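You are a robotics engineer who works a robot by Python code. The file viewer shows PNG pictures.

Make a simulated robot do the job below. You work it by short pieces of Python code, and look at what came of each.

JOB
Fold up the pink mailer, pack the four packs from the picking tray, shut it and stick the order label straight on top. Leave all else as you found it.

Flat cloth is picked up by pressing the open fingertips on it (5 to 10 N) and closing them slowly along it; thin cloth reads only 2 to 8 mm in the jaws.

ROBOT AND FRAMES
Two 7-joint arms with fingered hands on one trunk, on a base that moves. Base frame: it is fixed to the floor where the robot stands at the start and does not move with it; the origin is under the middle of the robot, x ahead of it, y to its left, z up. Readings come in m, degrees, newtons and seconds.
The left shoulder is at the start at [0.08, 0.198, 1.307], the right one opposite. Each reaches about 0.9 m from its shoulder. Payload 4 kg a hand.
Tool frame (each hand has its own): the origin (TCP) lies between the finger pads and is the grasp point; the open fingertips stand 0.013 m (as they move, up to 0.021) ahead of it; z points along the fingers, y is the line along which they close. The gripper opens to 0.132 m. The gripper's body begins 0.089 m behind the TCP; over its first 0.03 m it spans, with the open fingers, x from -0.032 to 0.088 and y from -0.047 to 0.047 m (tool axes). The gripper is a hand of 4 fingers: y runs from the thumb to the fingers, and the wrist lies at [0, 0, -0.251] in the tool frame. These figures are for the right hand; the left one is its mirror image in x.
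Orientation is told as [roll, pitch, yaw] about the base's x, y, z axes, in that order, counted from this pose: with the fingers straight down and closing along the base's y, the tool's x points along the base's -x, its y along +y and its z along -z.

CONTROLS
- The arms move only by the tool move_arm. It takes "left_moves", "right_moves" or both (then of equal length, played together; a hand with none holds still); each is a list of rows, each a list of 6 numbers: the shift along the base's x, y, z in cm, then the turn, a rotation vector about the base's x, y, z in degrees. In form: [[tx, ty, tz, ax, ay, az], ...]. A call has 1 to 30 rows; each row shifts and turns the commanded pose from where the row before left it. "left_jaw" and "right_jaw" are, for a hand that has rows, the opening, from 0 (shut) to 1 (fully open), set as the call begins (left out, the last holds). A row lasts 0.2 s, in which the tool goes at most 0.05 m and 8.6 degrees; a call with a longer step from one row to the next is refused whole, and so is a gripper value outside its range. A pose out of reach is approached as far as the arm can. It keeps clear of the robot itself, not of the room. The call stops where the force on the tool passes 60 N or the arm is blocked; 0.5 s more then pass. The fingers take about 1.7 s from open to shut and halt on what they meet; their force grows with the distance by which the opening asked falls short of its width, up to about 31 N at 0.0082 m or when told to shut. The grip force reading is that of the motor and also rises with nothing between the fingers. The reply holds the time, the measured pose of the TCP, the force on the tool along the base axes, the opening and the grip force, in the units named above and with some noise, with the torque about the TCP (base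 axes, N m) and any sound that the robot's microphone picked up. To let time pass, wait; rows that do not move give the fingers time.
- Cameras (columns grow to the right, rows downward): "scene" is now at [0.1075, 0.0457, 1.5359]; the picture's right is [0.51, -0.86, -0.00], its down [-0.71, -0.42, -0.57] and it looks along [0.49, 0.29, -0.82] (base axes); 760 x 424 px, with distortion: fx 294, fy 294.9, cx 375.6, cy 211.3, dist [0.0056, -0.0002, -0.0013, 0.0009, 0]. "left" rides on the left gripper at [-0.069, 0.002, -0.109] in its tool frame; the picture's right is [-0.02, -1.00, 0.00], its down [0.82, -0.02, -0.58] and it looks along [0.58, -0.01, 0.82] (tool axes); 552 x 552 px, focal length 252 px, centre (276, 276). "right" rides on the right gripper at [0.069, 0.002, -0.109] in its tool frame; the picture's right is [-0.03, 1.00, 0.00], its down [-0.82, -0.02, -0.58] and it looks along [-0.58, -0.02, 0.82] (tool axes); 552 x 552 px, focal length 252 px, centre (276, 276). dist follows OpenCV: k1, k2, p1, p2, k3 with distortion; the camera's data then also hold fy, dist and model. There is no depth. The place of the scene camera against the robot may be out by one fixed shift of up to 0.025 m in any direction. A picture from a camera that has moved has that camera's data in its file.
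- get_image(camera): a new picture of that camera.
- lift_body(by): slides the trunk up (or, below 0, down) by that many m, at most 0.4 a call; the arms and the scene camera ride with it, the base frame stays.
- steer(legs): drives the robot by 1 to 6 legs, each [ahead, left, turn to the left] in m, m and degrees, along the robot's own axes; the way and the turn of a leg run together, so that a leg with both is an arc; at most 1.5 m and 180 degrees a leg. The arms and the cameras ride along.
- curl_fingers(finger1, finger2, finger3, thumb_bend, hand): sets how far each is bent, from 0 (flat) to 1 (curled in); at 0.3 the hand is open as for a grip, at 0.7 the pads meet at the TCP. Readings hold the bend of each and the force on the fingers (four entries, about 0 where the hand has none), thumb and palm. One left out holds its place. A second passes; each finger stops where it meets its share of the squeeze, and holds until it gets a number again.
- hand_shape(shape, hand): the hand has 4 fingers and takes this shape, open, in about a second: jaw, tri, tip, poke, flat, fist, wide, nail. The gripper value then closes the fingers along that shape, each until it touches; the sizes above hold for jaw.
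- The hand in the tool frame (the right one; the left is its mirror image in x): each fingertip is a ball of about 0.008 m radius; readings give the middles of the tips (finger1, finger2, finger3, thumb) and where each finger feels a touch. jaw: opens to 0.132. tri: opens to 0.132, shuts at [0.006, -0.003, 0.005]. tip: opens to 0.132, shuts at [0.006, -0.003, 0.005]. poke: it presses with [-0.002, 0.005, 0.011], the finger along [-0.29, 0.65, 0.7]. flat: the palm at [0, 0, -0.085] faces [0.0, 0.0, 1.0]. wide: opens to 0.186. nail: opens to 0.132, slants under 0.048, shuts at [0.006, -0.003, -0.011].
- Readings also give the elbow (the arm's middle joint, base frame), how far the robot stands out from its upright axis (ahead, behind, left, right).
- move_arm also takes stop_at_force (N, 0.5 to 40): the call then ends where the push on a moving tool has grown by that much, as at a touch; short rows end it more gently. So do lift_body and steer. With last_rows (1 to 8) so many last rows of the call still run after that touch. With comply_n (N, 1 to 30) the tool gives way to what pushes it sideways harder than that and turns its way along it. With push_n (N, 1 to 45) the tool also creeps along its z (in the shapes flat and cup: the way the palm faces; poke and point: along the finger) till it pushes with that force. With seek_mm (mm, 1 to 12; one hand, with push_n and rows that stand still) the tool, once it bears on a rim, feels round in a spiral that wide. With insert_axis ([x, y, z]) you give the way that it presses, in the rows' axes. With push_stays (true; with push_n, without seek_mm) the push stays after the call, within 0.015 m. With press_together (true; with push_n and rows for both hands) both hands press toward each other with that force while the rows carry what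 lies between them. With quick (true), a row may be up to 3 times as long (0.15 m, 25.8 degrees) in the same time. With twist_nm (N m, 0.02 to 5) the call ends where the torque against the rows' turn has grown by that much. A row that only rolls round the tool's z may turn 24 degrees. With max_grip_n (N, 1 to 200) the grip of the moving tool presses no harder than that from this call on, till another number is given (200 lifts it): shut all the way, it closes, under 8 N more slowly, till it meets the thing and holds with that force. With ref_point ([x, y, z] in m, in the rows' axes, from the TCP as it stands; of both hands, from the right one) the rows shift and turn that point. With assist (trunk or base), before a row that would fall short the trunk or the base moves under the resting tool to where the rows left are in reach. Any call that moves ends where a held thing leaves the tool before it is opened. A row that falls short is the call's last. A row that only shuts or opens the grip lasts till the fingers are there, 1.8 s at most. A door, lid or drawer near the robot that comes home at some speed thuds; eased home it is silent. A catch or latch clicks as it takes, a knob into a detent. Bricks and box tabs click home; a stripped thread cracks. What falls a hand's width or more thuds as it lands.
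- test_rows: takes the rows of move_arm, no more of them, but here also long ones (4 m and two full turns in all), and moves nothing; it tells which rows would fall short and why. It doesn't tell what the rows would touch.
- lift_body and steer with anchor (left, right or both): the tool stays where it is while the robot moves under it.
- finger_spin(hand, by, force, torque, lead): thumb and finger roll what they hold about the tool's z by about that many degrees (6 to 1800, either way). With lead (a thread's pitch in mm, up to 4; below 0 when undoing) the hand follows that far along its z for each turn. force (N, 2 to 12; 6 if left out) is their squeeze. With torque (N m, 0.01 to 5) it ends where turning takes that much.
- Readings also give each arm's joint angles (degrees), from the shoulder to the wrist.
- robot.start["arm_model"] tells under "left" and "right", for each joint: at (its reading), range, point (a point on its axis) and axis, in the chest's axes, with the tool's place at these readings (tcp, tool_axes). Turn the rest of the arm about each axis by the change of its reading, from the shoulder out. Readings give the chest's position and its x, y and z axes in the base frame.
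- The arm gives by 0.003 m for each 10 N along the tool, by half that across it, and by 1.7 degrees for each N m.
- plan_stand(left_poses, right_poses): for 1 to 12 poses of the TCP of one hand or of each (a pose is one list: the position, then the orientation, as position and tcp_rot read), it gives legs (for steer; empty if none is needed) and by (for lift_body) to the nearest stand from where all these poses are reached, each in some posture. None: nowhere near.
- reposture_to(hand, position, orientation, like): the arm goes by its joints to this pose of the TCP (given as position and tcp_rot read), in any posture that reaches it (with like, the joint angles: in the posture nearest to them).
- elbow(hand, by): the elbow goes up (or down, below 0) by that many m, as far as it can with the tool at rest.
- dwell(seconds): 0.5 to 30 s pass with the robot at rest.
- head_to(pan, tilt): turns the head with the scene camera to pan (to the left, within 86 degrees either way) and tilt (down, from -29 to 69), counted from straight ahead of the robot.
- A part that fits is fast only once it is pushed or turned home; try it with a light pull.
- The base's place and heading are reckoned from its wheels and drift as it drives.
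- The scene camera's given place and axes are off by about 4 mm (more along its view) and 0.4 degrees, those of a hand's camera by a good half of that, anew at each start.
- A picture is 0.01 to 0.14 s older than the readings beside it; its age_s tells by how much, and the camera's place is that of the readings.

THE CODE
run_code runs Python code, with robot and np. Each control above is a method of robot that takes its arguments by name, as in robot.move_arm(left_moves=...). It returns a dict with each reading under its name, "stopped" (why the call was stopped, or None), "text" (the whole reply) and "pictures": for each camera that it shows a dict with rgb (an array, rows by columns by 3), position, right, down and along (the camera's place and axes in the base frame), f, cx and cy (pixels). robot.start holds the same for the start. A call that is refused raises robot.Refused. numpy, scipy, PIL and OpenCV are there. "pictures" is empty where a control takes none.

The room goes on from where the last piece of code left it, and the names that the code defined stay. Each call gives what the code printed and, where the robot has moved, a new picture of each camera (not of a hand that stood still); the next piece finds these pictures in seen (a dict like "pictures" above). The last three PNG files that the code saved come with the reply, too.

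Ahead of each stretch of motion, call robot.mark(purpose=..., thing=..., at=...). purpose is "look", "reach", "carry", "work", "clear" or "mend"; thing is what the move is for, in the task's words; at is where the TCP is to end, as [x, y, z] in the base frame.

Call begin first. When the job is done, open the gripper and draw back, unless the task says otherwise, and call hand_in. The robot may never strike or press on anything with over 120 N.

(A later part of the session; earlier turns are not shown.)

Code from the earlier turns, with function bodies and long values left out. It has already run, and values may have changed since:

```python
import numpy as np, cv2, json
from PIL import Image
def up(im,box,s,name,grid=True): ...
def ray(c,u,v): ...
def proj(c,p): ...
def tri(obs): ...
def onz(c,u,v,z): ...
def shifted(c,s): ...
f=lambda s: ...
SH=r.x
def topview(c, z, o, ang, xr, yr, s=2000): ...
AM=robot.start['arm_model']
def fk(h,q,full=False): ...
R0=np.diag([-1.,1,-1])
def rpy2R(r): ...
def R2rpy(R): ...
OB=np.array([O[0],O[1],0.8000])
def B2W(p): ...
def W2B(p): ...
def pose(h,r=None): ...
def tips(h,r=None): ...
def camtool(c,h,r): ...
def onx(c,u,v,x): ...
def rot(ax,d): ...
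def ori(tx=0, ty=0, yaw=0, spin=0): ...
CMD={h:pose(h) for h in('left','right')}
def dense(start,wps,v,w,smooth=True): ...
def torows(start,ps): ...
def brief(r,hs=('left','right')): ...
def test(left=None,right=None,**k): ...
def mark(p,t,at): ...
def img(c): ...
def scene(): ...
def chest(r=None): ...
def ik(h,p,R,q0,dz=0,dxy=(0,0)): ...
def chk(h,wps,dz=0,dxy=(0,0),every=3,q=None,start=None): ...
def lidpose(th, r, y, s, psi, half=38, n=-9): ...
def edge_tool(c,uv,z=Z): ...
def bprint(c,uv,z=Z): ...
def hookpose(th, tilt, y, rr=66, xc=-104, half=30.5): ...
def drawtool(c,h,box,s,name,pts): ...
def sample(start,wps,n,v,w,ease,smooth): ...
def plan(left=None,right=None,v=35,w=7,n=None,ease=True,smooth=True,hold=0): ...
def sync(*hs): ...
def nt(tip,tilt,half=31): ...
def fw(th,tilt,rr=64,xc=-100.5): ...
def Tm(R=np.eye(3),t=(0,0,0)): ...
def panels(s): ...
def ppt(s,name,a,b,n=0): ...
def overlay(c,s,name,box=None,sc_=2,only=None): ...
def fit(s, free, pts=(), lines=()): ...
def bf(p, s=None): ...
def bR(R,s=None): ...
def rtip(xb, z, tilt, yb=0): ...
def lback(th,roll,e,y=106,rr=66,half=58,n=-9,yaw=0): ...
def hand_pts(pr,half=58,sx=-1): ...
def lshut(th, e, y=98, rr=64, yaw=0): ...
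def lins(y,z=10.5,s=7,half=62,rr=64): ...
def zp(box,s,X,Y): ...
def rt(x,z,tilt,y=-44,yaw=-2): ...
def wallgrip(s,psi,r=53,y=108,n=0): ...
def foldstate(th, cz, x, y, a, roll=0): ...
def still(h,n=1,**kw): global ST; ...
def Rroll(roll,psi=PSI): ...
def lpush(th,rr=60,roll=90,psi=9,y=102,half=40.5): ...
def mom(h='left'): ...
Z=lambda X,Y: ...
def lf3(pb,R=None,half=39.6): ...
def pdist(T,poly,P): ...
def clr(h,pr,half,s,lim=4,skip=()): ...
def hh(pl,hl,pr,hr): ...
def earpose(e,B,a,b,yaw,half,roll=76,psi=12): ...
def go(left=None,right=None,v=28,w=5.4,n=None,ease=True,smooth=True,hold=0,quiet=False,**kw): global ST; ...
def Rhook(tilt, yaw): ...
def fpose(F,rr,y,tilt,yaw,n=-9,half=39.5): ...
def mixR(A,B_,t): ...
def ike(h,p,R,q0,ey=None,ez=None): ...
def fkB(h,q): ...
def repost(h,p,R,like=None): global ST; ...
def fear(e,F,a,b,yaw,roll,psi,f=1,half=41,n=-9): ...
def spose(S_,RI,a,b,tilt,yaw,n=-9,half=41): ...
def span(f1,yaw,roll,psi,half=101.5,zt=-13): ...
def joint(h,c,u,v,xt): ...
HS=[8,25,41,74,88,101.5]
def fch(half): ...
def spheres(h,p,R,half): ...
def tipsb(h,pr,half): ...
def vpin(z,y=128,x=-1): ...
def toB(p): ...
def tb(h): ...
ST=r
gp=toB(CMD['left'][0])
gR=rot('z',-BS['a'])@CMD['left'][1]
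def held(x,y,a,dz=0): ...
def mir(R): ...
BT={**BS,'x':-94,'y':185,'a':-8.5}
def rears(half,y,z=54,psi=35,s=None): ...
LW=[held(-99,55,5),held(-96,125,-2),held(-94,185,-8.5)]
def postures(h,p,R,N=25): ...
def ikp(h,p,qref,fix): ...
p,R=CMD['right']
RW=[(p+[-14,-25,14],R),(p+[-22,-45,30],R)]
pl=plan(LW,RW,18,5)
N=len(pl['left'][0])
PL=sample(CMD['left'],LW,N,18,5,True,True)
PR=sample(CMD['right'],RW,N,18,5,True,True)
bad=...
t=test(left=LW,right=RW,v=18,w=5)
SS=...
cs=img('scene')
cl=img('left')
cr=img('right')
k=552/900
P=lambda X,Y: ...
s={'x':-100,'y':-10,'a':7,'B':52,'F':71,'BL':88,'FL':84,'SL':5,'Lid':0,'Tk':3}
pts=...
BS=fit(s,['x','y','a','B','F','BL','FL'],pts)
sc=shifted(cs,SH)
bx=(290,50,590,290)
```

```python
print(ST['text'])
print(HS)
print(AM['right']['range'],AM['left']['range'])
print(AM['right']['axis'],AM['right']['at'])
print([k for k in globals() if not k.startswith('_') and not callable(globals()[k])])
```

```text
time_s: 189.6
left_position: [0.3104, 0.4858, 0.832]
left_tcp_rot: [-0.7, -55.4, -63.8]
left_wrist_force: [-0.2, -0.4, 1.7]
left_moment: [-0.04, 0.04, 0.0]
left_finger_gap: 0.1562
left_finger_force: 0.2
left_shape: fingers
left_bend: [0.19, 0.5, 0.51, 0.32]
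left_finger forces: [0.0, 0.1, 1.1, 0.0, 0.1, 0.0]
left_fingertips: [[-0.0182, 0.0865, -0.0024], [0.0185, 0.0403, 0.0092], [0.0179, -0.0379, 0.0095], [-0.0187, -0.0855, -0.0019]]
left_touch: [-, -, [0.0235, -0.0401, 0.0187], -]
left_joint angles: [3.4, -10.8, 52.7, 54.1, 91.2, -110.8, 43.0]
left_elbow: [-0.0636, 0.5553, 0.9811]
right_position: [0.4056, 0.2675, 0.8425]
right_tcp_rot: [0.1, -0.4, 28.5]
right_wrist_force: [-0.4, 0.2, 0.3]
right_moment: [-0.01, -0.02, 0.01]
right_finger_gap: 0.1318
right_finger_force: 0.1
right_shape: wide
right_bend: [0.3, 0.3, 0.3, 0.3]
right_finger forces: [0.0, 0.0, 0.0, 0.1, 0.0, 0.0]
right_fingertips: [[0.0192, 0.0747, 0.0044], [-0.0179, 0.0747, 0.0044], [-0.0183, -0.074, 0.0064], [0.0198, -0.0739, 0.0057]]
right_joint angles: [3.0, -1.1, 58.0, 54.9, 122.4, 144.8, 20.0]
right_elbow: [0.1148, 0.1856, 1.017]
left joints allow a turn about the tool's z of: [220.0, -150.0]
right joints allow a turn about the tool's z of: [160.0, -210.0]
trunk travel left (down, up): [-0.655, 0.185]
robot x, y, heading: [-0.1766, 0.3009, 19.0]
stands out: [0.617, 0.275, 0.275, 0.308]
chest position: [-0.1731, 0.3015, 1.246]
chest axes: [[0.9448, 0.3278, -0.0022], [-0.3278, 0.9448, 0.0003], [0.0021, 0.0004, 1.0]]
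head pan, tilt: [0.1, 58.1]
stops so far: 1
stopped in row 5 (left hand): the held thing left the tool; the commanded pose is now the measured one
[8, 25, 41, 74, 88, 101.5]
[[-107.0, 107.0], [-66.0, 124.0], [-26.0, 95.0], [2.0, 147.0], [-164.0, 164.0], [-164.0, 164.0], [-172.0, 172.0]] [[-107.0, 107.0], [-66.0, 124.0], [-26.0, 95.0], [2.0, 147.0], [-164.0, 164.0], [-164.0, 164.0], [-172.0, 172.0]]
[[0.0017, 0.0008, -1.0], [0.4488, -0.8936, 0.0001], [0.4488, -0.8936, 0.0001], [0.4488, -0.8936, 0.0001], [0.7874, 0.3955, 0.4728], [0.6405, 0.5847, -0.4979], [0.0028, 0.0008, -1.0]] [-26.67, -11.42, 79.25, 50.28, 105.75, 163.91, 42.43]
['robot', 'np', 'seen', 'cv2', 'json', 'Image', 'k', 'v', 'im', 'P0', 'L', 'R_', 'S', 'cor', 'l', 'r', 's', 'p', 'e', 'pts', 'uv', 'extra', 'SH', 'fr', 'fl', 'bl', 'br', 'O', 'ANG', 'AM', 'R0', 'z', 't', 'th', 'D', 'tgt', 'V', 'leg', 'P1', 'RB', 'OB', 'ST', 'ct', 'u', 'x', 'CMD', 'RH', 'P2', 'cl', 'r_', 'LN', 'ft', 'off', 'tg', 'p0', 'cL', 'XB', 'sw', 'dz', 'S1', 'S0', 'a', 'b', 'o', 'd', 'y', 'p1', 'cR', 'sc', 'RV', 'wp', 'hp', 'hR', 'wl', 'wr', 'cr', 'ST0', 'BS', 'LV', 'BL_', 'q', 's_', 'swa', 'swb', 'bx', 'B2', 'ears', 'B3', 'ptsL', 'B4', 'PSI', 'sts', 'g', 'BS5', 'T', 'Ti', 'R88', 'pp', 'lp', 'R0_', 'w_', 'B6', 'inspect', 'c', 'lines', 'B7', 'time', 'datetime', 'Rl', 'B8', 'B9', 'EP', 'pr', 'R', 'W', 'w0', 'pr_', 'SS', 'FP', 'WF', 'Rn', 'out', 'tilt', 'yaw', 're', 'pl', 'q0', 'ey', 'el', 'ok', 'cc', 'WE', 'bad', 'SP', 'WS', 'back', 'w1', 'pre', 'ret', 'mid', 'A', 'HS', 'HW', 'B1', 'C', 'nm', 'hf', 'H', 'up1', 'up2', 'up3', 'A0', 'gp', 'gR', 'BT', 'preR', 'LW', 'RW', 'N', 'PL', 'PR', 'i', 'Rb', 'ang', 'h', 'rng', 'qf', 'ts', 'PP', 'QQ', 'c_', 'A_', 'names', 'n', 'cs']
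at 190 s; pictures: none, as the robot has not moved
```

```python
SS={**BS}
BT={**BS,'x':-129.3,'y':-18.3,'a':-2,'B':88,'F':89,'SL':0}
def Rv(h,tin=0,fwd=0,yaw=0):
    # upright hand, closing along y, camera to the robot, f1/f2 toward the box middle; tin: fingers lean inward, fwd: fingers lean forward
    Rr=rot('z',yaw)@rot('y',-fwd)@rot('x',tin)@R0
    return Rr if h=='right' else mir(Rr)
print(Rv('right').round(2),Rv('left').round(2))
def tipv(h,name,half):
    sx=-1 if h=='left' else 1
    x,sy={'f1':(sx*18.2,1),'f2':(-sx*18.2,1),'f3':(-sx*18.2,-1),'th':(sx*18.2,-1),'in':(0,1),'out':(0,-1)}[name]
    return np.array([x,sy*half,fch(half)[3][1]])
def at(h,name,p,half,R,s=None):
    return bf(np.array(p,float)-R@tipv(h,name,half),s),bR(R,s)
Rr=Rv('right',0,8)
def ear(w,e,b,name,s,a=45,n=-9.5,R=Rr,half=101.5):
    st={**s,w+'R':e};T=panels(st)[w+'R'][0];sx=1 if w=='B' else -1
    p=(T@np.array([sx*a,-b,n,1]))[:3];RR=bR(R,s)
    return (p-RR@tipv('right',name,half),RR),st
seqB=[(0,60,'f1'),(30,58,'f1'),(60,60,'f1'),(90,32,'f2'),(120,45,'f2'),(145,52,'f2'),(162,54,'f2')]
seqF=[(0,58,'f2'),(30,56,'f2'),(60,56,'f2'),(90,30,'f1'),(120,45,'f1'),(145,52,'f1'),(162,54,'f1')]
q=ST['right_joint angles']
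for w,seq,s0 in(('B',seqB,BT),('F',seqF,{**BT,'BR':89})):
    for e,b,nm in seq:
        pr,st=ear(w,e,b,nm,s0);q,ep,er,pp=ik('right',*pr,q)
        print(w,e,pr[0].round(0),q.round(0),round(ep),round(er),pp[3].round(0),clr('right',pr,101.5,st,4))
for tin in(0,10,20):
    pr=at('right','f2',(-52,-272,-10),101.5,Rv('right',tin,8),BT);q,ep,er,pp=ik('right',*pr,q);print(tin,pr[0].round(0),q.round(0),round(ep),round(er),pp[3].round(0),clr('right',pr,101.5,{**BT,'BR':89,'FR':89},4))
for p_ in((0,-130,130),(0,-68,88),(0,-100,20)):
    pr=at('right','in',p_,33,Rv('right',0,0),BT);q,ep,er,pp=ik('right',*pr,q);print(pr[0].round(0),q.round(0),round(ep),round(er),pp[3].round(0))
a=topview(sc,0.8,OB,19.1,(-0.26,-0.06),(-0.46,0.36),1500);Image.fromarray(a).save('t.png')
```

```text
[[-1.  0.  0.]
 [ 0.  1.  0.]
 [ 0.  0. -1.]] [[ 1.  0.  0.]
 [ 0. -1.  0.]
 [ 0.  0. -1.]]
B 0 [ -31. -301.   36.] [ 25.  25.  36.  43. 142. 120.  26.] 0 0 [-341. -169.  244.] {'f1m|BR-': 2, 'f1d|BR-': -2, 'f1T|BR-': 1}
B 30 [ -61. -295.   37.] [ 26.  16.  43.  49. 140. 125.  23.] 0 0 [-367. -160.  228.] {'f1d|BR-': 1, 'f1T|BR-': 1}
B 60 [ -87. -277.   38.] [ 26.   7.  49.  54. 137. 129.  21.] 0 0 [-391. -146.  215.] {'f1d|BR-': 2, 'f1T|BR-': 1}
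B 90 [-107. -248.   32.] [ 23.  -1.  52.  60. 135. 131.  22.] 0 0 [-414. -129.  201.] {'f1d|BR-': 3, 'f1T|BR-': 1, 'f2d|BR-': 2, 'f2T|BR-': 0}
B 120 [-118. -224.   33.] [ 21.  -5.  54.  64. 133. 133.  23.] 0 0 [-428. -116.  196.] {'f2d|BR-': 3, 'f2T|BR-': 1}
B 145 [-111. -201.   32.] [ 18.  -5.  54.  65. 133. 133.  26.] 0 0 [-426. -109.  195.] {'f2d|BR-': 2, 'f2T|BR-': 1}
B 162 [ -99. -190.   32.] [ 16.  -3.  53.  63. 133. 133.  28.] 0 0 [-417. -107.  196.] {'f2d|BR-': 2, 'f2T|BR-': 1}
F 0 [-242. -292.   31.] [ 39. -25.  65.  75. 133. 138.   3.] 0 0 [-506. -107.  187.] {'f2d|FR-': 1, 'f2T|FR-': 1}
F 30 [-213. -288.   31.] [ 36. -20.  63.  72. 133. 137.   6.] 0 0 [-487. -116.  189.] {'f2d|FR-': 2, 'f2T|FR-': 1}
F 60 [-189. -272.   32.] [ 32. -17.  61.  70. 133. 136.  11.] 0 0 [-474. -117.  189.] {'f2d|FR-': 3, 'f2T|FR-': 1}
F 90 [-165. -246.   37.] [ 27. -14.  60.  69. 132. 137.  15.] 0 0 [-462. -114.  191.] {'f1d|FR-': 2, 'f1T|FR-': 0, 'f2d|FR-': 2, 'f2T|FR-': 0}
F 120 [-151. -222.   37.] [ 23. -13.  59.  69. 131. 137.  19.] 0 0 [-455. -109.  191.] {'f1d|FR-': 2, 'f1T|FR-': 1, 'f2d|BR+': 0}
F 145 [-156. -199.   37.] [ 20. -16.  60.  72. 130. 138.  21.] 0 0 [-465. -100.  188.] {'f1d|FR-': 1, 'f1T|FR-': 1}
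F 162 [-168. -188.   37.] [ 19. -20.  61.  75. 130. 138.  21.] 0 0 [-478.  -94.  185.] {'f1m|FR-': 2, 'f1d|FR-': 1, 'f1T|FR-': 1}
0 [-211. -389.  -25.] [ 46.  -2.  47.  59. 144. 122.   5.] 0 0 [-457. -169.  185.] {'f2m|IR+': 2, 'f2d|IR+': -8, 'f2d|IR-': -7, 'f2T|IR-': 2}
10 [-208. -386.  -42.] [ 49.   6.  42.  50. 149. 125.   0.] 0 0 [-444. -195.  194.] {'f2m|IR+': 2, 'f2d|IR+': -7, 'f2d|IR-': -9, 'f2T|IR-': 2}
20 [-205. -379.  -59.] [ 52.  16.  35.  40. 154. 126.  -4.] 0 0 [-431. -224.  206.] {'f2m|IR+': 2, 'f2d|IR+': -4, 'f2d|IR-': -7, 'f2T|IR-': 2}
[-135. -181.  135.] [ 15. -10.  90.  35. 114. 155.  11.] 0 0 [-416. -105.  288.]
[-133. -119.   93.] [  7. -13.  82.  45. 118. 151.  23.] 0 0 [-424.  -84.  254.]
[-134. -151.   25.] [ 11. -12.  69.  50. 128. 137.  29.] 0 0 [-430.  -93.  221.]
at 190 s; pictures: t.png
```

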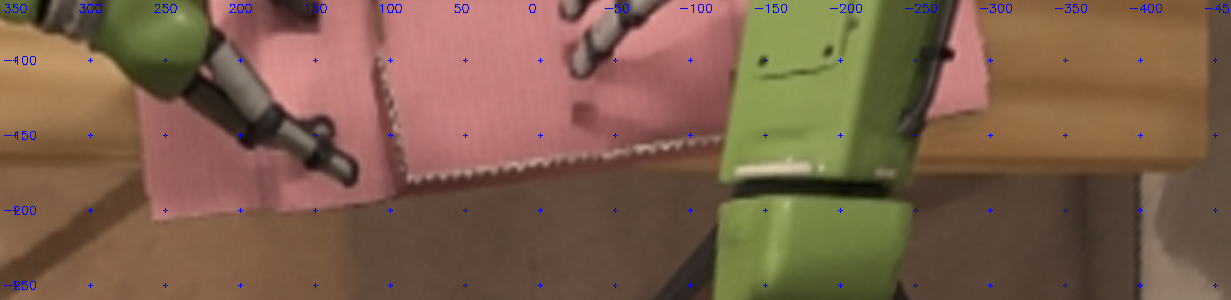

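```python
p,R=CMD['right']
ST1={**SS,'x':BT['x'],'y':BT['y'],'a':BT['a']}
w1=(p+[-22,0,-17],R);w2=(p+[-42,0,-23],R);w3=(p+[-74,0,-23],rot('z',-4)@R)
for pr,s_ in((w1,SS),(w2,SS),(w3,ST1)): print(pr[0].round(0),clr('right',pr,74,s_,6))
t=test(right=[w1,w2,w3],v=12,w=3)
mark('work','pink mailer',w3[0])
r=go(right=[w1,w2,w3],v=12,w=3);brief(r,('left',));tb('left')
sc=scene();cl=img('left');cr=img('right')
overlay(sc,ST1,'a.png',bx,4);overlay(cl,ST1,'b.png',None,1.6304);overlay(cr,ST1,'c.png',None,1.6304)
```

```text
[-118.  -91.   25.] {}
[-138.  -91.   19.] {'f1T|bottom+': 5, 'f2T|bottom+': 5, 'f1d|F+': 5, 'f1T|F+': 4, 'thT|FR+': 6, 'f3T|SR+': 4, 'thT|SR+': 4}
[-170.  -91.   19.] {'f1T|bottom+': 5, 'f2T|bottom+': 5, 'f3T|SR+': 4, 'thT|SR+': 4}
9 rows: every row is in reach
right fingertips at the last pose, as now bent (base frame): [[0.287, 0.304, 0.815], [0.32, 0.319, 0.816], [0.381, 0.184, 0.815], [0.348, 0.169, 0.814]]
t 191.9 stopped: None
  right p [-170.8  -91.5   19.6] z [ 0.01  0.   -1.  ] y [-0.09  1.    0.  ] F [1.3 1.  0.1] M [ 0.06 -0.   -0.06] gap 0.1319 ff [0.9, 0.0, 0.0, 0.0, 0.1, 0.0] q [3.5, -19.7, 62.4, 69.9, 121.3, 146.2, 22.3]
  > left_touch: [-, [0.0227, 0.0229, 0.0164], -, -]
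  > right_touch: [[0.0249, 0.0767, 0.0082], -, -, -]
  > right joints allow a turn about the tool's z of: [160.0, -210.0]
  > stops so far: 1
t 191.9 stopped: None
  left p [-116.   146.9   32.3] z [ 0.09 -0.82 -0.57] y [ 0.99  0.11 -0.  ] F [-0.  -0.1  0.6] M [ 0.01 -0.01  0.  ] gap 0.1563 ff [0.1, 0.8, 0.0, 0.0, 0.0, 0.0] q [3.5, -10.8, 52.7, 54.2, 91.2, -110.8, 42.7]
  > left_touch: [-, [0.0227, 0.0229, 0.0164], -, -]
  > right_touch: [[0.0249, 0.0767, 0.0082], -, -, -]
  > right joints allow a turn about the tool's z of: [160.0, -210.0]
  > stops so far: 1
  f1 [ 94.  147.7  48.4] None
  f2 [ 31.4 162.3  13. ] [ 30.6 157.5   4.2]
  f3 [-16.4 164.1  13.4] None
  th [-77.9 152.5  49. ] None
at 192 s; pictures: scene, right, a.png, b.png, c.png
```

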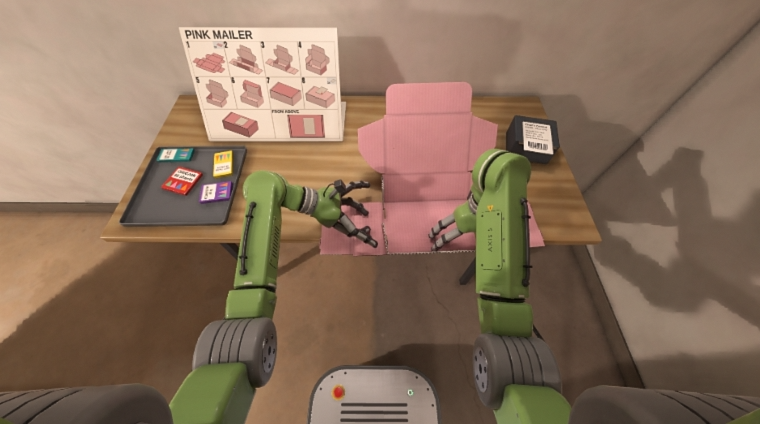

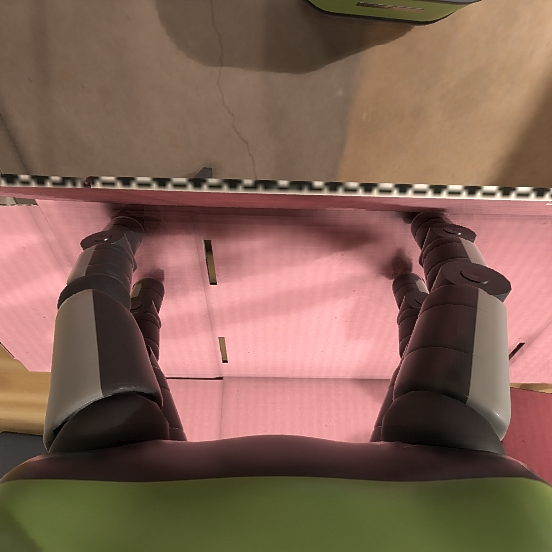

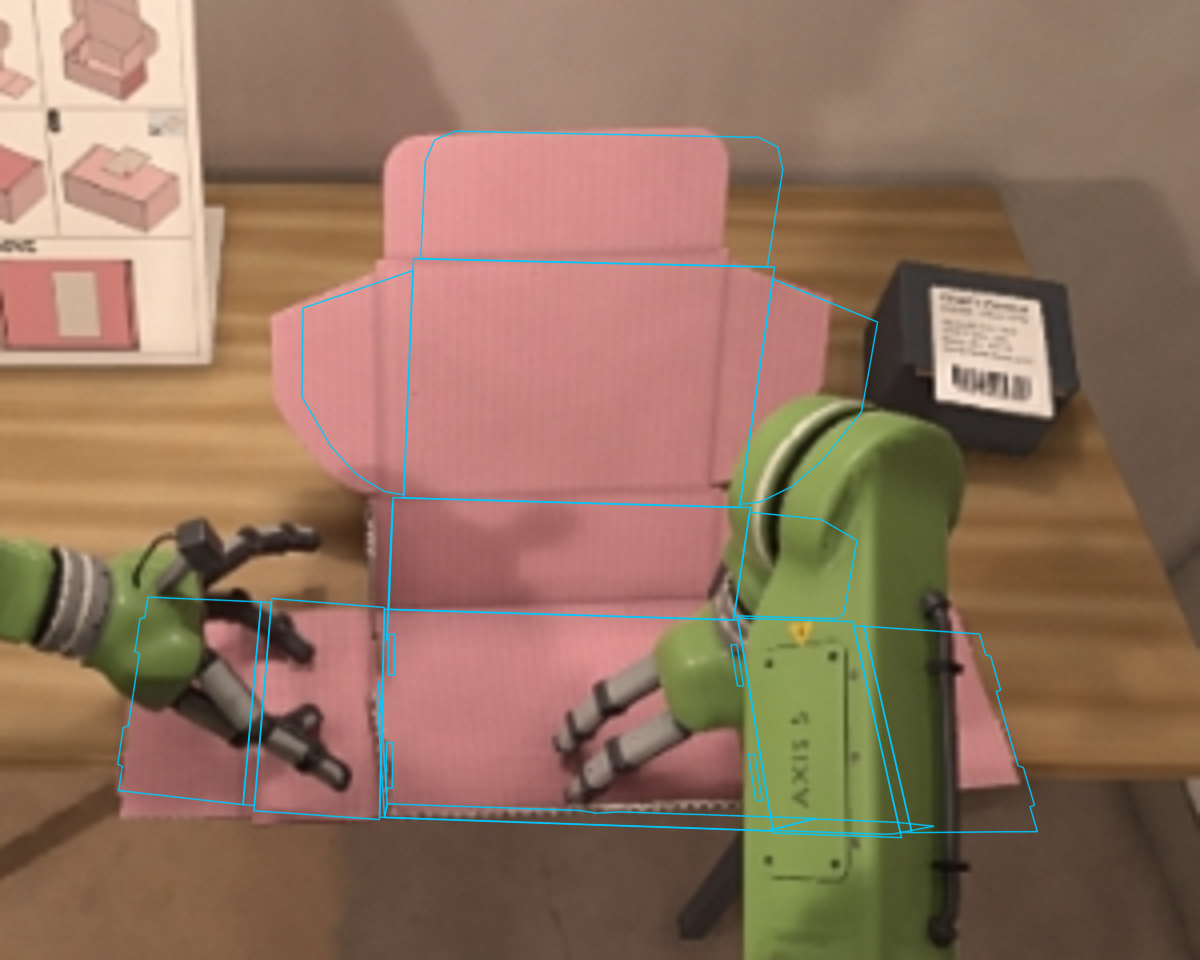

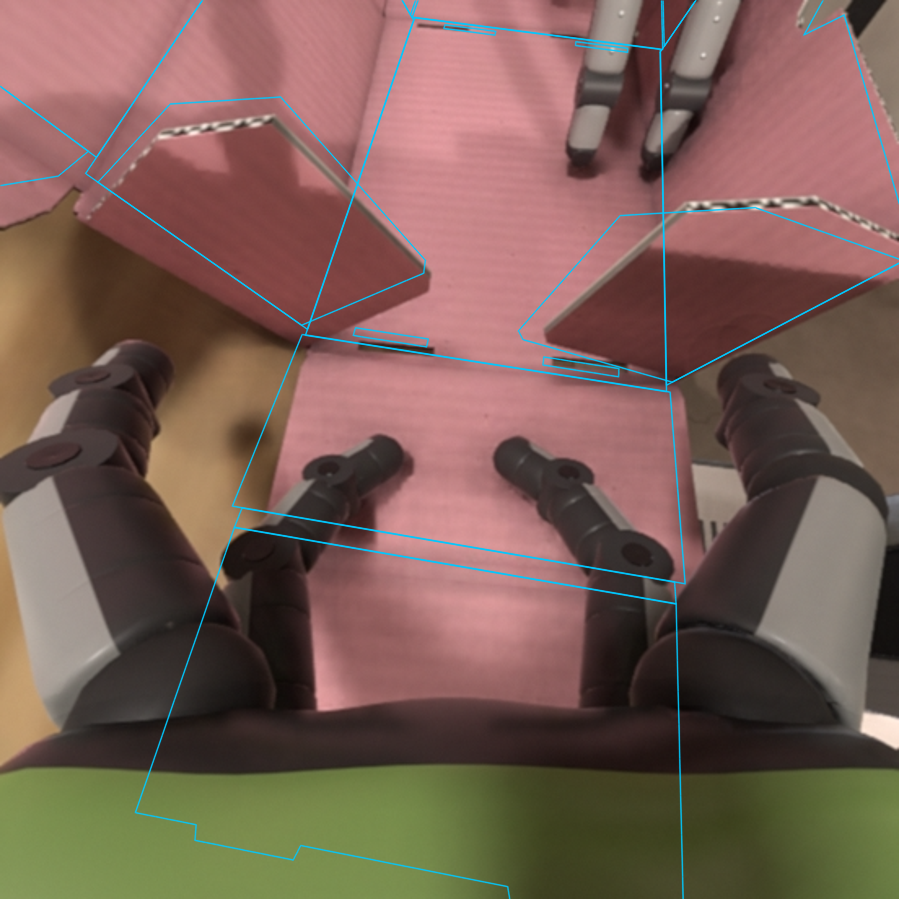

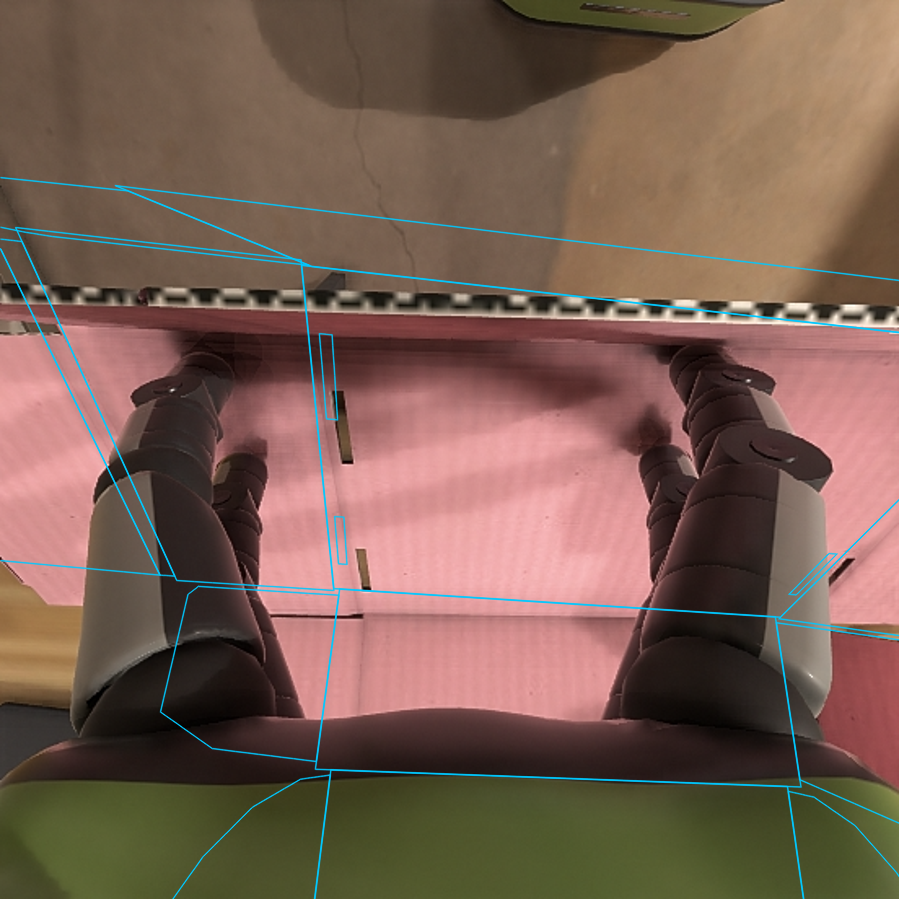

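```python
print(ST['left_bend'],ST['left_fingertips'])
s={**SS,'x':-124,'y':-12,'a':3}
pts=[(cl,P(358,345),'bottom',(57,115,1)),(cl,P(433,351),'bottom',(25,115,1)),(cl,P(552,359),'bottom',(-25,115,1)),(cl,P(417,25),'bottom',(57,-115,1)),
(cr,P(338,391),'bottom',(-57,-115,1)),(cr,P(347,463),'bottom',(-25,-115,1)),(cr,P(361,549),'bottom',(25,-115,1)),(cr,P(366,589),'bottom',(57,-115,1)),(cr,P(852,558),'bottom',(25,115,1)),
(cl,P(160,135),'BL',(71.5,47)),(cl,P(275,120),'BL',(58,73)),(cl,P(818,201),'FL',(-71.5,47)),(cl,P(688,207),'FL',(-58,73)),(cl,P(82,215),'B',(78,117.5))]
BS=fit(s,['x','y','a','B','F','BL','FL'],pts);SS={**BS}
print(ppt(BS,'IR',-71.5,-76.5),ppt(BS,'IL',-71.5,76.5));tb('right');tb('left')
```

```text
[0.19, 0.6, 0.6, 0.34] [[-0.0182, 0.0865, -0.0024], [0.0182, 0.0236, 0.0075], [0.0182, -0.0243, 0.0071], [-0.0187, -0.0855, -0.0019]]
{'x': -121.8, 'y': -13.8, 'a': 3.4, 'B': 51.4, 'F': 65.5, 'BL': 89.6, 'FL': 84.7, 'SL': 5, 'Lid': 0, 'Tk': 3} res [-1.2  2.7 -0.6  2.5 -0.9  3.  -3.2  2.9 -6.3 -2.9 -3.6 -1.7 -2.6 -1.5 -1.  -0.  -0.  -4.7  0.1  1.4  1.5 -0.4  0.8  0.5 -0.8 -0.3 -6.7  1.3]
[-176.4794 -299.0449    1.    ] [-209.8326  262.3525   15.0321]
  f1 [-74.8  -0.2  14.1] [-81.    1.1  11.1]
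  f2 [-38.2   0.6  15.4] None
  f3 [ -32.6 -148.    13.4] None
  th [ -70.7 -149.2   13.7] None
  f1 [102.2 156.4  48.4] None
  f2 [ 38.6 165.5  13. ] [ 38.1 160.7   4.2]
  f3 [ -9.3 163.2  13.4] None
  th [-69.5 146.3  49. ] None
at 192 s; pictures: none, as the robot has not moved
```

```python
sync('left');pL,RL=CMD['left'];p,R=CMD['right']
mark('work','pink mailer',p+[-22,0,0])
r=go(left=[(pL+[0,0,-6],RL)],n=2,ease=False)
ST1={**SS,'x':-132,'y':-14,'a':-1.2}
w1=at('right','f1',(-75,-2,13),74,Rv('right',0,0,0),ST1)
print(w1[0]-p)
r=go(right=[w1],v=7,w=1.6);brief(r,('left',))
w2=at('right','in',(12,-5,18),74,Rv('right'),ST1);w3=at('right','in',(16,-5,1),74,Rv('right'),ST1)
mark('work','bottom of the mailer',w3[0])
r=go(right=[(w1[0]+[20,0,4],w1[1]),w2,w3],v=20,hold=1)
sc=scene();cl=img('left');cr=img('right')
overlay(sc,ST1,'a.png',bx,4);overlay(cl,ST1,'b.png',None,1.6304);overlay(cr,ST1,'c.png',None,1.6304)
```

```text
t 192.8 stopped: None
  left p [-114.9  147.9   32.2] z [ 0.1  -0.82 -0.56] y [ 0.99  0.12 -0.  ] F [-2.1  0.2 12. ] M [-0.05  0.12 -0.03] gap 0.1563 ff [0.0, 4.2, 7.2, 0.0, 0.0, 0.0] q [3.5, -10.2, 52.2, 53.7, 91.2, -110.4, 42.2]
  > left_touch: [-, [0.0225, 0.0231, 0.0174], [0.0231, -0.0246, 0.0164], -]
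  > right_touch: [[0.0241, 0.078, 0.0086], -, -, -]
  > left joints allow a turn about the tool's z of: [220.0, -150.0]
  > stops so far: 1
[-20.2397   2.4666  -1.5   ]
t 194.7 stopped: None
  right p [-192.6  -88.4   20.5] z [ 0.    0.01 -1.  ] y [0.03 1.   0.01] F [3.  0.  1.9] M [ 0.07  0.03 -0.12] gap 0.1321 ff [2.5, 0.0, 0.0, 0.0, 0.7, 0.1] q [3.5, -23.5, 62.8, 73.8, 119.6, 148.6, 27.5]
  > left_touch: [-, [0.0233, 0.0219, 0.0174], [0.0232, -0.0239, 0.0171], -]
  > right_touch: [[0.0241, 0.0793, 0.0093], -, -, [0.0236, -0.0736, 0.0085]]
  > right joints allow a turn about the tool's z of: [150.0, -210.0]
  > stops so far: 1
t 194.7 stopped: None
  left p [-114.6  147.8   32.3] z [ 0.1  -0.82 -0.56] y [0.99 0.12 0.  ] F [-1.6 -0.1 11.4] M [-0.03 -0.02 -0.04] gap 0.1563 ff [0.0, 6.8, 4.6, 0.0, 0.1, 0.0] q [3.5, -10.2, 52.1, 53.8, 91.2, -110.4, 42.0]
  > left_touch: [-, [0.0233, 0.0219, 0.0174], [0.0232, -0.0239, 0.0171], -]
  > right_touch: [[0.0241, 0.0793, 0.0093], -, -, [0.0236, -0.0736, 0.0085]]
  > right joints allow a turn about the tool's z of: [150.0, -210.0]
  > stops so far: 1
t 196.8 stopped: None
  right p [-118.6  -91.7   14.8] z [ 0.01 -0.   -1.  ] y [0.02 1.   0.  ] F [-3.6 -0.8 12.5] M [-0.02  0.1   0.01] gap 0.1328 ff [4.6, 1.9, 2.5, 0.0, 3.6, 0.0] q [3.3, -3.9, 51.6, 62.7, 124.2, 142.4, 32.1]
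  > left_touch: [-, [0.0233, 0.0233, 0.018], [0.0223, -0.0227, 0.0165], -]
  > right_touch: [[0.019, 0.076, 0.011], [-0.0177, 0.0752, 0.0113], [-0.0181, -0.0752, 0.0111], [0.019, -0.0749, 0.0112]]
  > right joints allow a turn about the tool's z of: [150.0, -220.0]
  > stops so far: 1
at 197 s; pictures: scene, right, a.png, b.png, c.png
```

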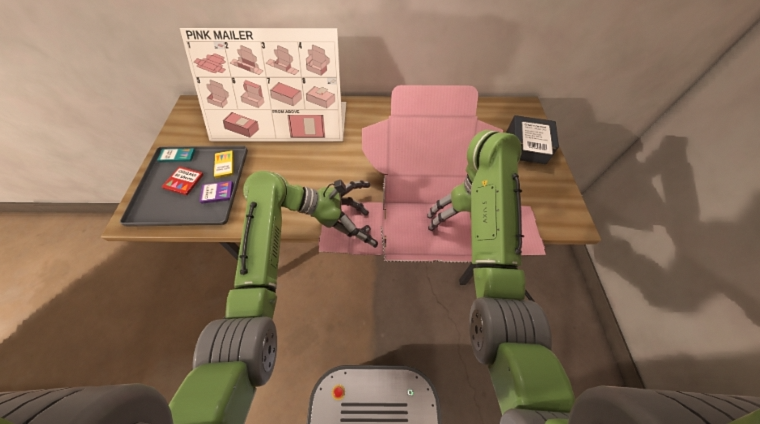

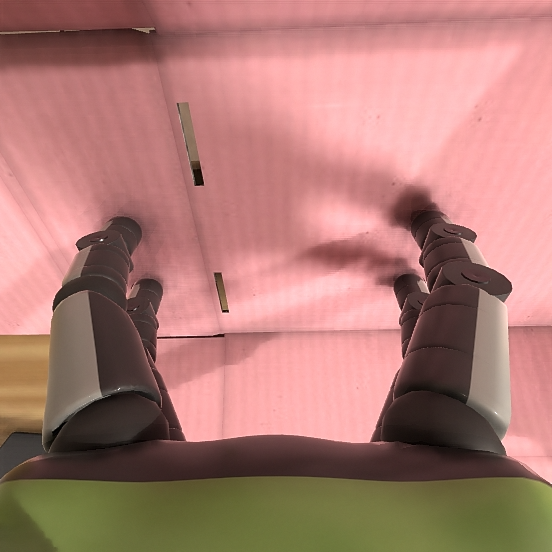

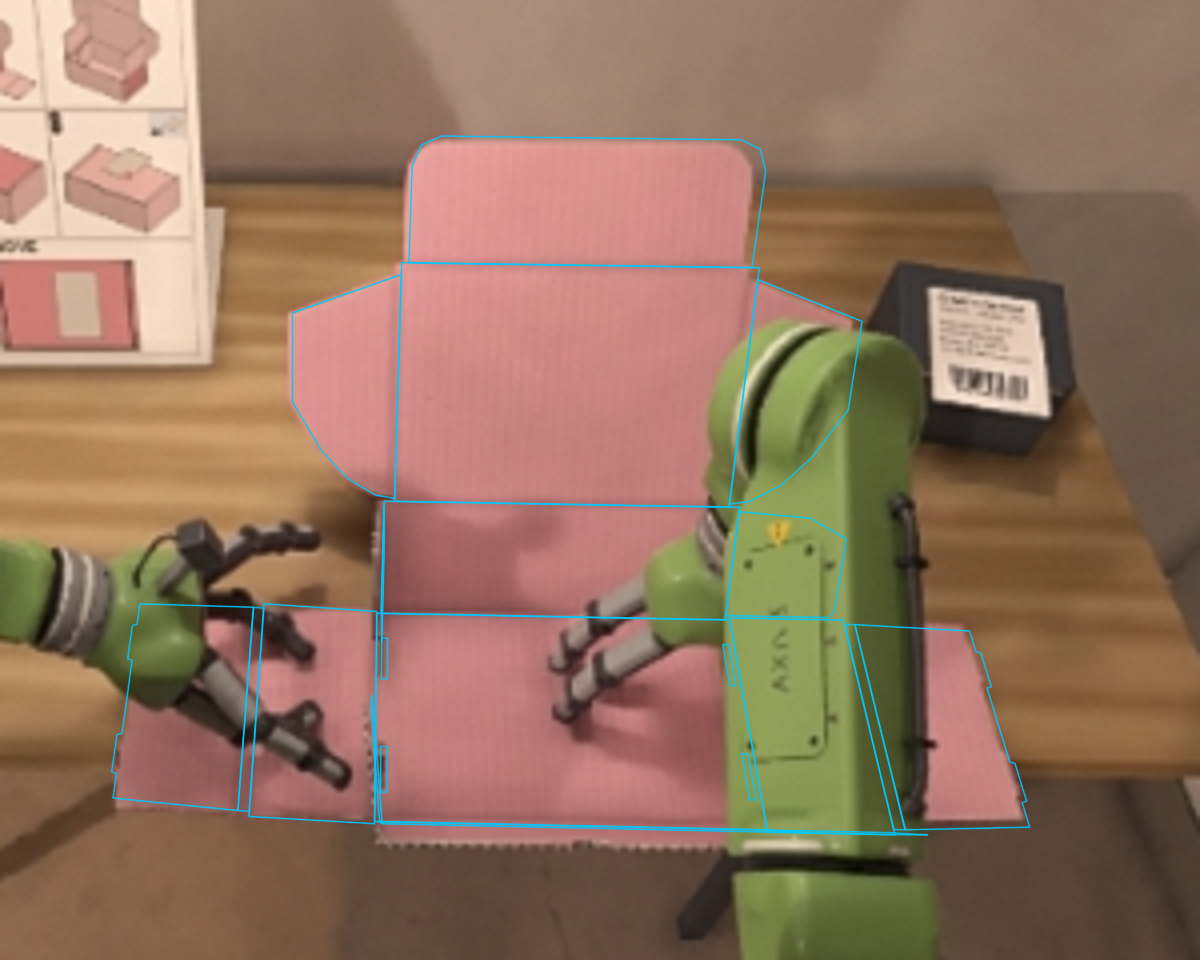

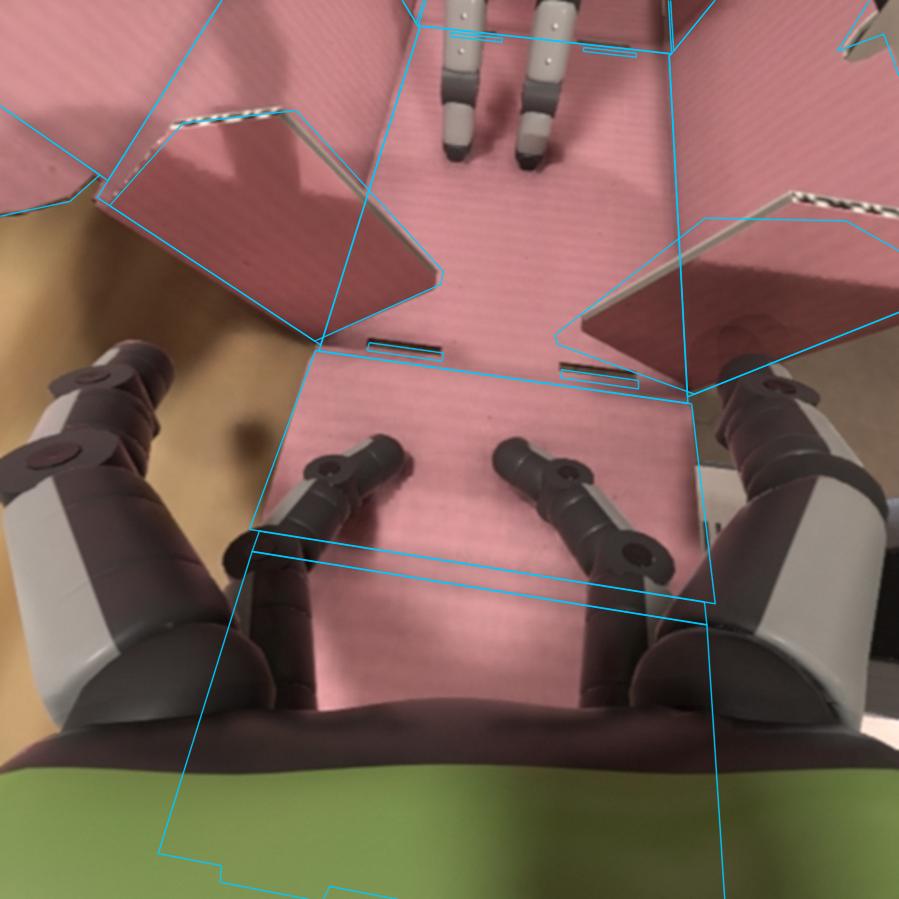

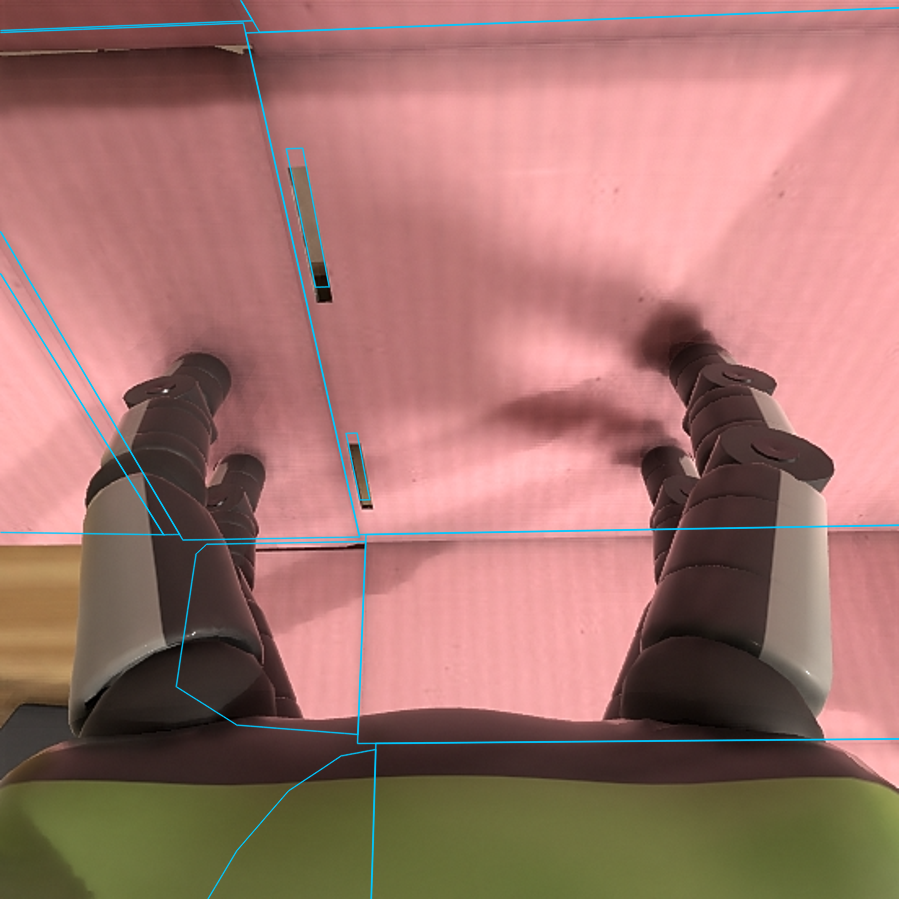

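```python
s={**ST1,'F':50}
pts=[(cl,P(368,341),'bottom',(57,115,1)),(cl,P(442,349),'bottom',(25,115,1)),(cl,P(560,366),'bottom',(-25,115,1)),(cl,P(582,43),'bottom',(-25,-115,1)),(cl,P(632,48),'bottom',(-57,-115,1)),
(cr,P(298,167),'bottom',(-57,-115,1)),(cr,P(325,302),'bottom',(-25,-115,1)),(cr,P(355,444),'bottom',(25,-115,1)),(cr,P(367,508),'bottom',(57,-115,1)),
(cl,P(175,125),'BL',(71.5,47)),(cl,P(285,111),'BL',(58,73)),(cl,P(794,196),'FL',(-58,73)),(cl,P(97,202),'B',(78,117.5)),(sc,zp(bx,4,377,843),'F',(-77,117.5)),(sc,zp(bx,4,1023,820),'IR',(-71.5,-76.5)),(sc,zp(bx,4,116,808),'IL',(-71.5,76.5))]
s['SL']=0
BS=fit(s,['x','y','a','B','F','BL','FL'],pts);SS={**BS}
print(ppt(BS,'IR',-71.5,-76.5));tb('left')
```

```text
{'x': -130.0, 'y': -14.2, 'a': -0.4, 'B': 50.7, 'F': 55.6, 'BL': 89.2, 'FL': 85.0, 'SL': 0, 'Lid': 0, 'Tk': 3} res [-1.4  2.8 -0.7  3.8  0.1  2.7 -3.   1.4 -1.3  1.6 -3.5 -0.5 -2.2 -1.1 -1.6 -1.1 -0.3 -0.5 -0.6  0.5  0.9 -0.1 -0.1  0.  -3.1  0.1  1.9  1.   1.3
 -0.6  0.2  0.5]
[-203.4635 -295.194     1.    ]
  f1 [101. 164.  48.] None
  f2 [ 36.1 167.2  12.6] [ 37.5 162.7   1.9]
  f3 [ -9.6 162.8  11.9] [ -8.3 157.7   3.3]
  th [-69.9 142.2  47.2] None
at 197 s; pictures: none, as the robot has not moved
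```

```python
PS=41
A0=span((141,150,46),-10,90,38);A=span((139,111,44),-10,90,PS)
B1=span((93,111,46),-10,94,PS);C=span((92,111,46),0,97,PS)
def vp(half,yup=112,zlow=13,x=0,psi=PS):
    R=Rroll(90,psi);u=R@np.array([-18.2,0,fch(half)[3][1]]);l=R@np.array([18.2,0,9])
    p=np.array([x,yup-u[1],zlow-l[2]]);return (bf(p),bR(R)),(p+u).round(1),(p+l).round(1)
D,u_,l_=vp(91);print(u_,l_)
for nm,pr,s_,hf in(('A0',A0,{**SS,'SL':3},101.5),('A',A,{**SS,'SL':6},101.5),('B1',B1,{**SS,'SL':6,'B':88},101.5),('C',C,{**SS,'SL':6,'B':89},101.5),('D',D,{**SS,'SL':2,'B':89,'F':89},91),('D2',D,{**SS,'SL':2,'B':89,'F':89},[91,35,35,91])):
    print(nm,pr[0].round(0),tipsb('left',pr,hf),clr('left',pr,hf,s_,4),hh(pr,hf,pose('right'),74))
for t_ in (0.3,0.6):
    pr=(B1[0]*(1-t_)+C[0]*t_,mixR(B1[1],C[1],t_));print(clr('left',pr,101.5,{**SS,'SL':6,'B':89},4))
sync('left')
q=chk('left',[A0,A,B1,C,D]);t=test(left=[A0,A,B1,C,D],v=20,w=5)
```

```text
[  0.  112.   49.2] [ -0.  125.8  13. ]
A0 [-88. 154.  24.] {'f1T': array([141., 150.,  46.]), 'f2T': array([145., 172.,  17.]), 'f3T': array([-55., 207.,  17.]), 'thT': array([-59., 185.,  46.])} {'f3T|RL+': 3, 'f3T|IL+': 3} ('f1T', 'f2d', 176)
A [-90. 116.  22.] {'f1T': array([139., 111.,  44.]), 'f2T': array([143., 134.,  16.]), 'f3T': array([-57., 169.,  16.]), 'thT': array([-61., 146.,  44.])} {'f1m|B-': 3, 'f1d|B-': 1, 'f1m|BL-': 3, 'f1d|BL-': 1, 'f1m|DL+': 1, 'f1m|DL-': -1, 'f1d|DL-': 0, 'f3d|SL+': 3, 'f3T|SL+': 1} ('f1T', 'f2d', 145)
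B1 [-134.  116.   17.] {'f1T': array([ 93., 111.,  46.]), 'f2T': array([ 99., 134.,  18.]), 'f3T': array([-100.,  169.,    4.]), 'thT': array([-106.,  146.,   31.])} {'f1m|B-': 3, 'f1d|B-': -1, 'f1m|BL-': 3, 'f1d|BL-': -1, 'f1d|BL+': 2, 'f3m|SL+': 4, 'f3d|SL+': 3} ('f1T', 'f2d', 119)
C [-135.   99.   12.] {'f1T': array([ 92., 111.,  46.]), 'f2T': array([ 95., 134.,  19.]), 'f3T': array([-106.,  134.,   -6.]), 'thT': array([-109.,  111.,   21.])} {'thm|F+': 2, 'thd|F+': -2, 'thd|F-': -4, 'f1m|B+': 1, 'f1d|B-': -4, 'thm|FL-': 0, 'thd|FL-': -4, 'thd|FL+': 1, 'f1m|BL-': 1, 'f1d|BL-': -4, 'f1d|BL+': 1, 'f3m|SL+': 4} ('f1T', 'f2d', 118)
D [-129.  106.   33.] {'f1T': array([ 91., 112.,  49.]), 'f2T': array([ 91., 136.,  22.]), 'f3T': array([-91., 136.,  22.]), 'thT': array([-91., 112.,  49.])} {'thd|F-': -1, 'f1d|B-': -1, 'thd|FL-': -1, 'thd|FL+': 3, 'f1d|BL-': -1, 'f1d|BL+': 3} ('f1T', 'f2d', 119)
D2 [-129.  106.   33.] {'f1T': array([ 91., 112.,  49.]), 'f2T': array([ 35., 129.,  16.]), 'f3T': array([-35., 129.,  16.]), 'thT': array([-91., 112.,  49.])} {'thd|F-': -1, 'f1d|B-': -1, 'f3d|FL-': 1, 'f3T|FL-': -2, 'thd|FL-': -1, 'thd|FL+': 3, 'f1d|BL-': -1, 'f1d|BL+': 3, 'f2T|BL-': 2} ('f2T', 'f2T', 117)
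{'f1m|B+': 3, 'f1d|B-': -1, 'f1m|BL-': 3, 'f1d|BL-': -1, 'f1d|BL+': 2, 'f3m|SL+': 3}
{'f1m|B+': 2, 'f1d|B-': -2, 'f1m|BL-': 2, 'f1d|BL-': -2, 'f1d|BL+': 2, 'f3m|SL+': 3}
0 [-102.  152.   28.] [   4.   -1.   48.   46.   93. -115.   39.]  elb [-413.  336.  191.] wr [-107.  357.  174.]
3 [-88. 136.  23.] [   0.   14.   41.   36.   92. -122.   36.]  elb [-359.  327.  216.] wr [-53. 327. 182.]
6 [-134.  116.   16.] [  -3.   -3.   48.   50.   89. -118.   37.]  elb [-422.  320.  186.] wr [-115.  305.  181.]
9 [-129.  106.   33.] [  -4.   -7.   52.   54.   86. -114.   46.]  elb [-434.  318.  187.] wr [-128.  296.  197.]
14 rows: every row is in reach
left fingertips at the last pose, as now bent (base frame): [[0.393, 0.462, 0.843], [0.328, 0.457, 0.809], [0.284, 0.442, 0.81], [0.231, 0.407, 0.844]]
at 197 s; pictures: scene
```

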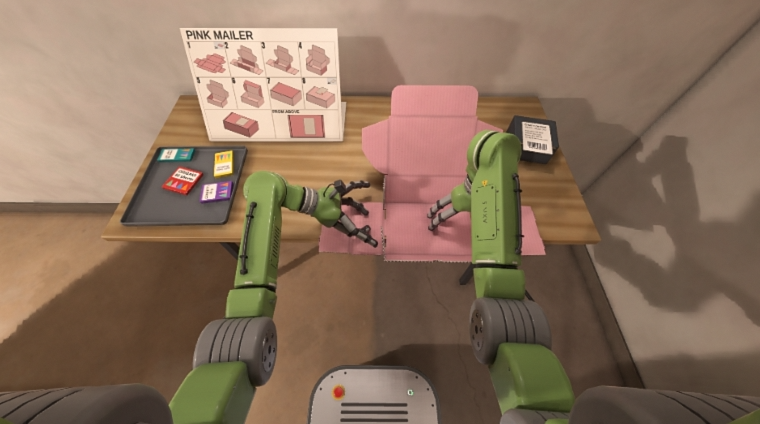

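```python
A0=span((140,150,47),-10,90,34);A=span((139,112,44),-10,90,35)
B1=span((95,112,46),-10,95,36);C=span((95,112,46),-0.5,98,37)
for nm,pr,s_,hf in(('A',A,{**SS,'SL':6},101.5),('B1',B1,{**SS,'SL':6,'B':87},101.5),('C',C,{**SS,'SL':6,'B':88},101.5)):
    print(nm,tipsb('left',pr,hf),clr('left',pr,hf,s_,3))
p,R=CMD['left'];pr_=CMD['right']
mark('reach','back wall of the mailer',A[0])
r=go(left=[(p+[4,6,7],R),A0,A],right=[(pr_[0]+[0,0,-4],pr_[1])],v=14,w=4,left_jaw=1.0)
mark('work','front and back walls of the mailer',C[0])
r=go(left=[B1,C],v=12,w=3);brief(r,('right',));tb('left')
sc=scene();cl=img('left')
S={**SS,'SL':6,'B':88,'F':62}
overlay(sc,S,'a.png',bx,4);overlay(cl,S,'b.png',None,1.6304)
```

```text
A {'f1T': array([139., 112.,  44.]), 'f2T': array([143., 132.,  14.]), 'f3T': array([-57., 167.,  14.]), 'thT': array([-61., 147.,  44.])} {'f1m|DL-': 2, 'f1d|DL-': 2, 'f3d|SL+': 1, 'f3T|SL+': -1}
B1 {'f1T': array([ 95., 112.,  46.]), 'f2T': array([101., 132.,  17.]), 'f3T': array([-98., 167.,  -1.]), 'thT': array([-104.,  147.,   28.])} {'f1d|B-': 1, 'f1d|BL-': 1, 'f3m|SL+': -4, 'f3d|SL+': -3, 'f3d|SL-': 1}
C {'f1T': array([ 95., 112.,  46.]), 'f2T': array([ 99., 133.,  17.]), 'f3T': array([-102.,  135.,  -11.]), 'thT': array([-106.,  113.,   17.])} {'thd|F+': 1, 'thd|F-': -2, 'f1m|B+': 3, 'f1d|B-': -1, 'thd|FL-': -2, 'thd|FL+': 3, 'f1m|BL-': 3, 'f1d|BL-': -1, 'f1d|BL+': 3, 'f3m|SL+': -4}
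t 199.1 stopped: None
  left p [-92.  116.1  17.6] z [-0.15 -0.8  -0.58] y [ 0.98 -0.19 -0.01] F [0.5 0.5 0. ] M [ 0.05  0.09 -0.05] gap 0.1852 ff [0.0, 0.0, 0.9, 0.0, 0.0, 0.0] q [-1.4, 14.7, 38.8, 33.9, 94.1, -118.8, 33.0]
  right p [-118.1  -90.5   13.5] z [ 0.01 -0.   -1.  ] y [ 0.03  1.   -0.  ] F [-8.1 -1.6 21.1] M [0.13 0.15 0.08] gap 0.1318 ff [4.9, 6.1, 2.9, 0.0, 6.9, 0.0] q [3.3, -3.8, 51.4, 62.8, 124.2, 142.3, 32.3]
  > left_touch: [-, -, [0.0239, -0.1008, -0.0084], -]
  > right_touch: [[0.0189, 0.077, 0.0112], [-0.018, 0.0764, 0.011], [-0.0177, -0.0741, 0.0112], [0.019, -0.0782, 0.0114]]
  > left joints allow a turn about the tool's z of: [210.0, -150.0]
  > right joints allow a turn about the tool's z of: [150.0, -220.0]
  > stops so far: 1
t 201.4 stopped: None
  left p [-133.2  101.7    7.5] z [ 0.07 -0.8  -0.6 ] y [ 0.99 -0.    0.13] F [0.8 4.5 2.3] M [-0.1   0.11  0.35] gap 0.1853 ff [4.0, 0.0, 2.2, 0.0, 0.1, 0.1] q [-3.9, -11.5, 49.2, 56.6, 84.6, -103.2, 32.1]
  > left_touch: [[-0.0219, 0.0901, -0.0198], -, [0.0227, -0.0753, -0.0394], -]
  > right_touch: [[0.019, 0.0762, 0.0108], [-0.0181, 0.0756, 0.0107], [-0.0182, -0.0742, 0.011], [0.0187, -0.0777, 0.011]]
  > left joints allow a turn about the tool's z of: [210.0, -160.0]
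  > stops so far: 1
t 201.4 stopped: None
  right p [-117.6  -90.4   13.7] z [ 0.01 -0.   -1.  ] y [0.02 1.   0.  ] F [-5.1 -2.5 19.4] M [0.18 0.12 0.08] gap 0.1315 ff [5.3, 5.9, 2.9, 0.0, 5.9, 0.1] q [3.5, -3.6, 51.4, 62.6, 124.4, 142.4, 32.1]
  > left_touch: [[-0.0219, 0.0901, -0.0198], -, [0.0227, -0.0753, -0.0394], -]
  > right_touch: [[0.019, 0.0762, 0.0108], [-0.0181, 0.0756, 0.0107], [-0.0182, -0.0742, 0.011], [0.0187, -0.0777, 0.011]]
  > left joints allow a turn about the tool's z of: [210.0, -160.0]
  > stops so far: 1
  f1 [ 93.2 114.7  41.8] [ 81.6 118.6  48.1]
  f2 [ 99.  137.   14.1] None
  f3 [-103.5  136.3  -11.7] [-79.6 160.8   3.7]
  th [-106.7  116.4   17.3] None
at 201 s; pictures: scene, left, a.png, b.png
```

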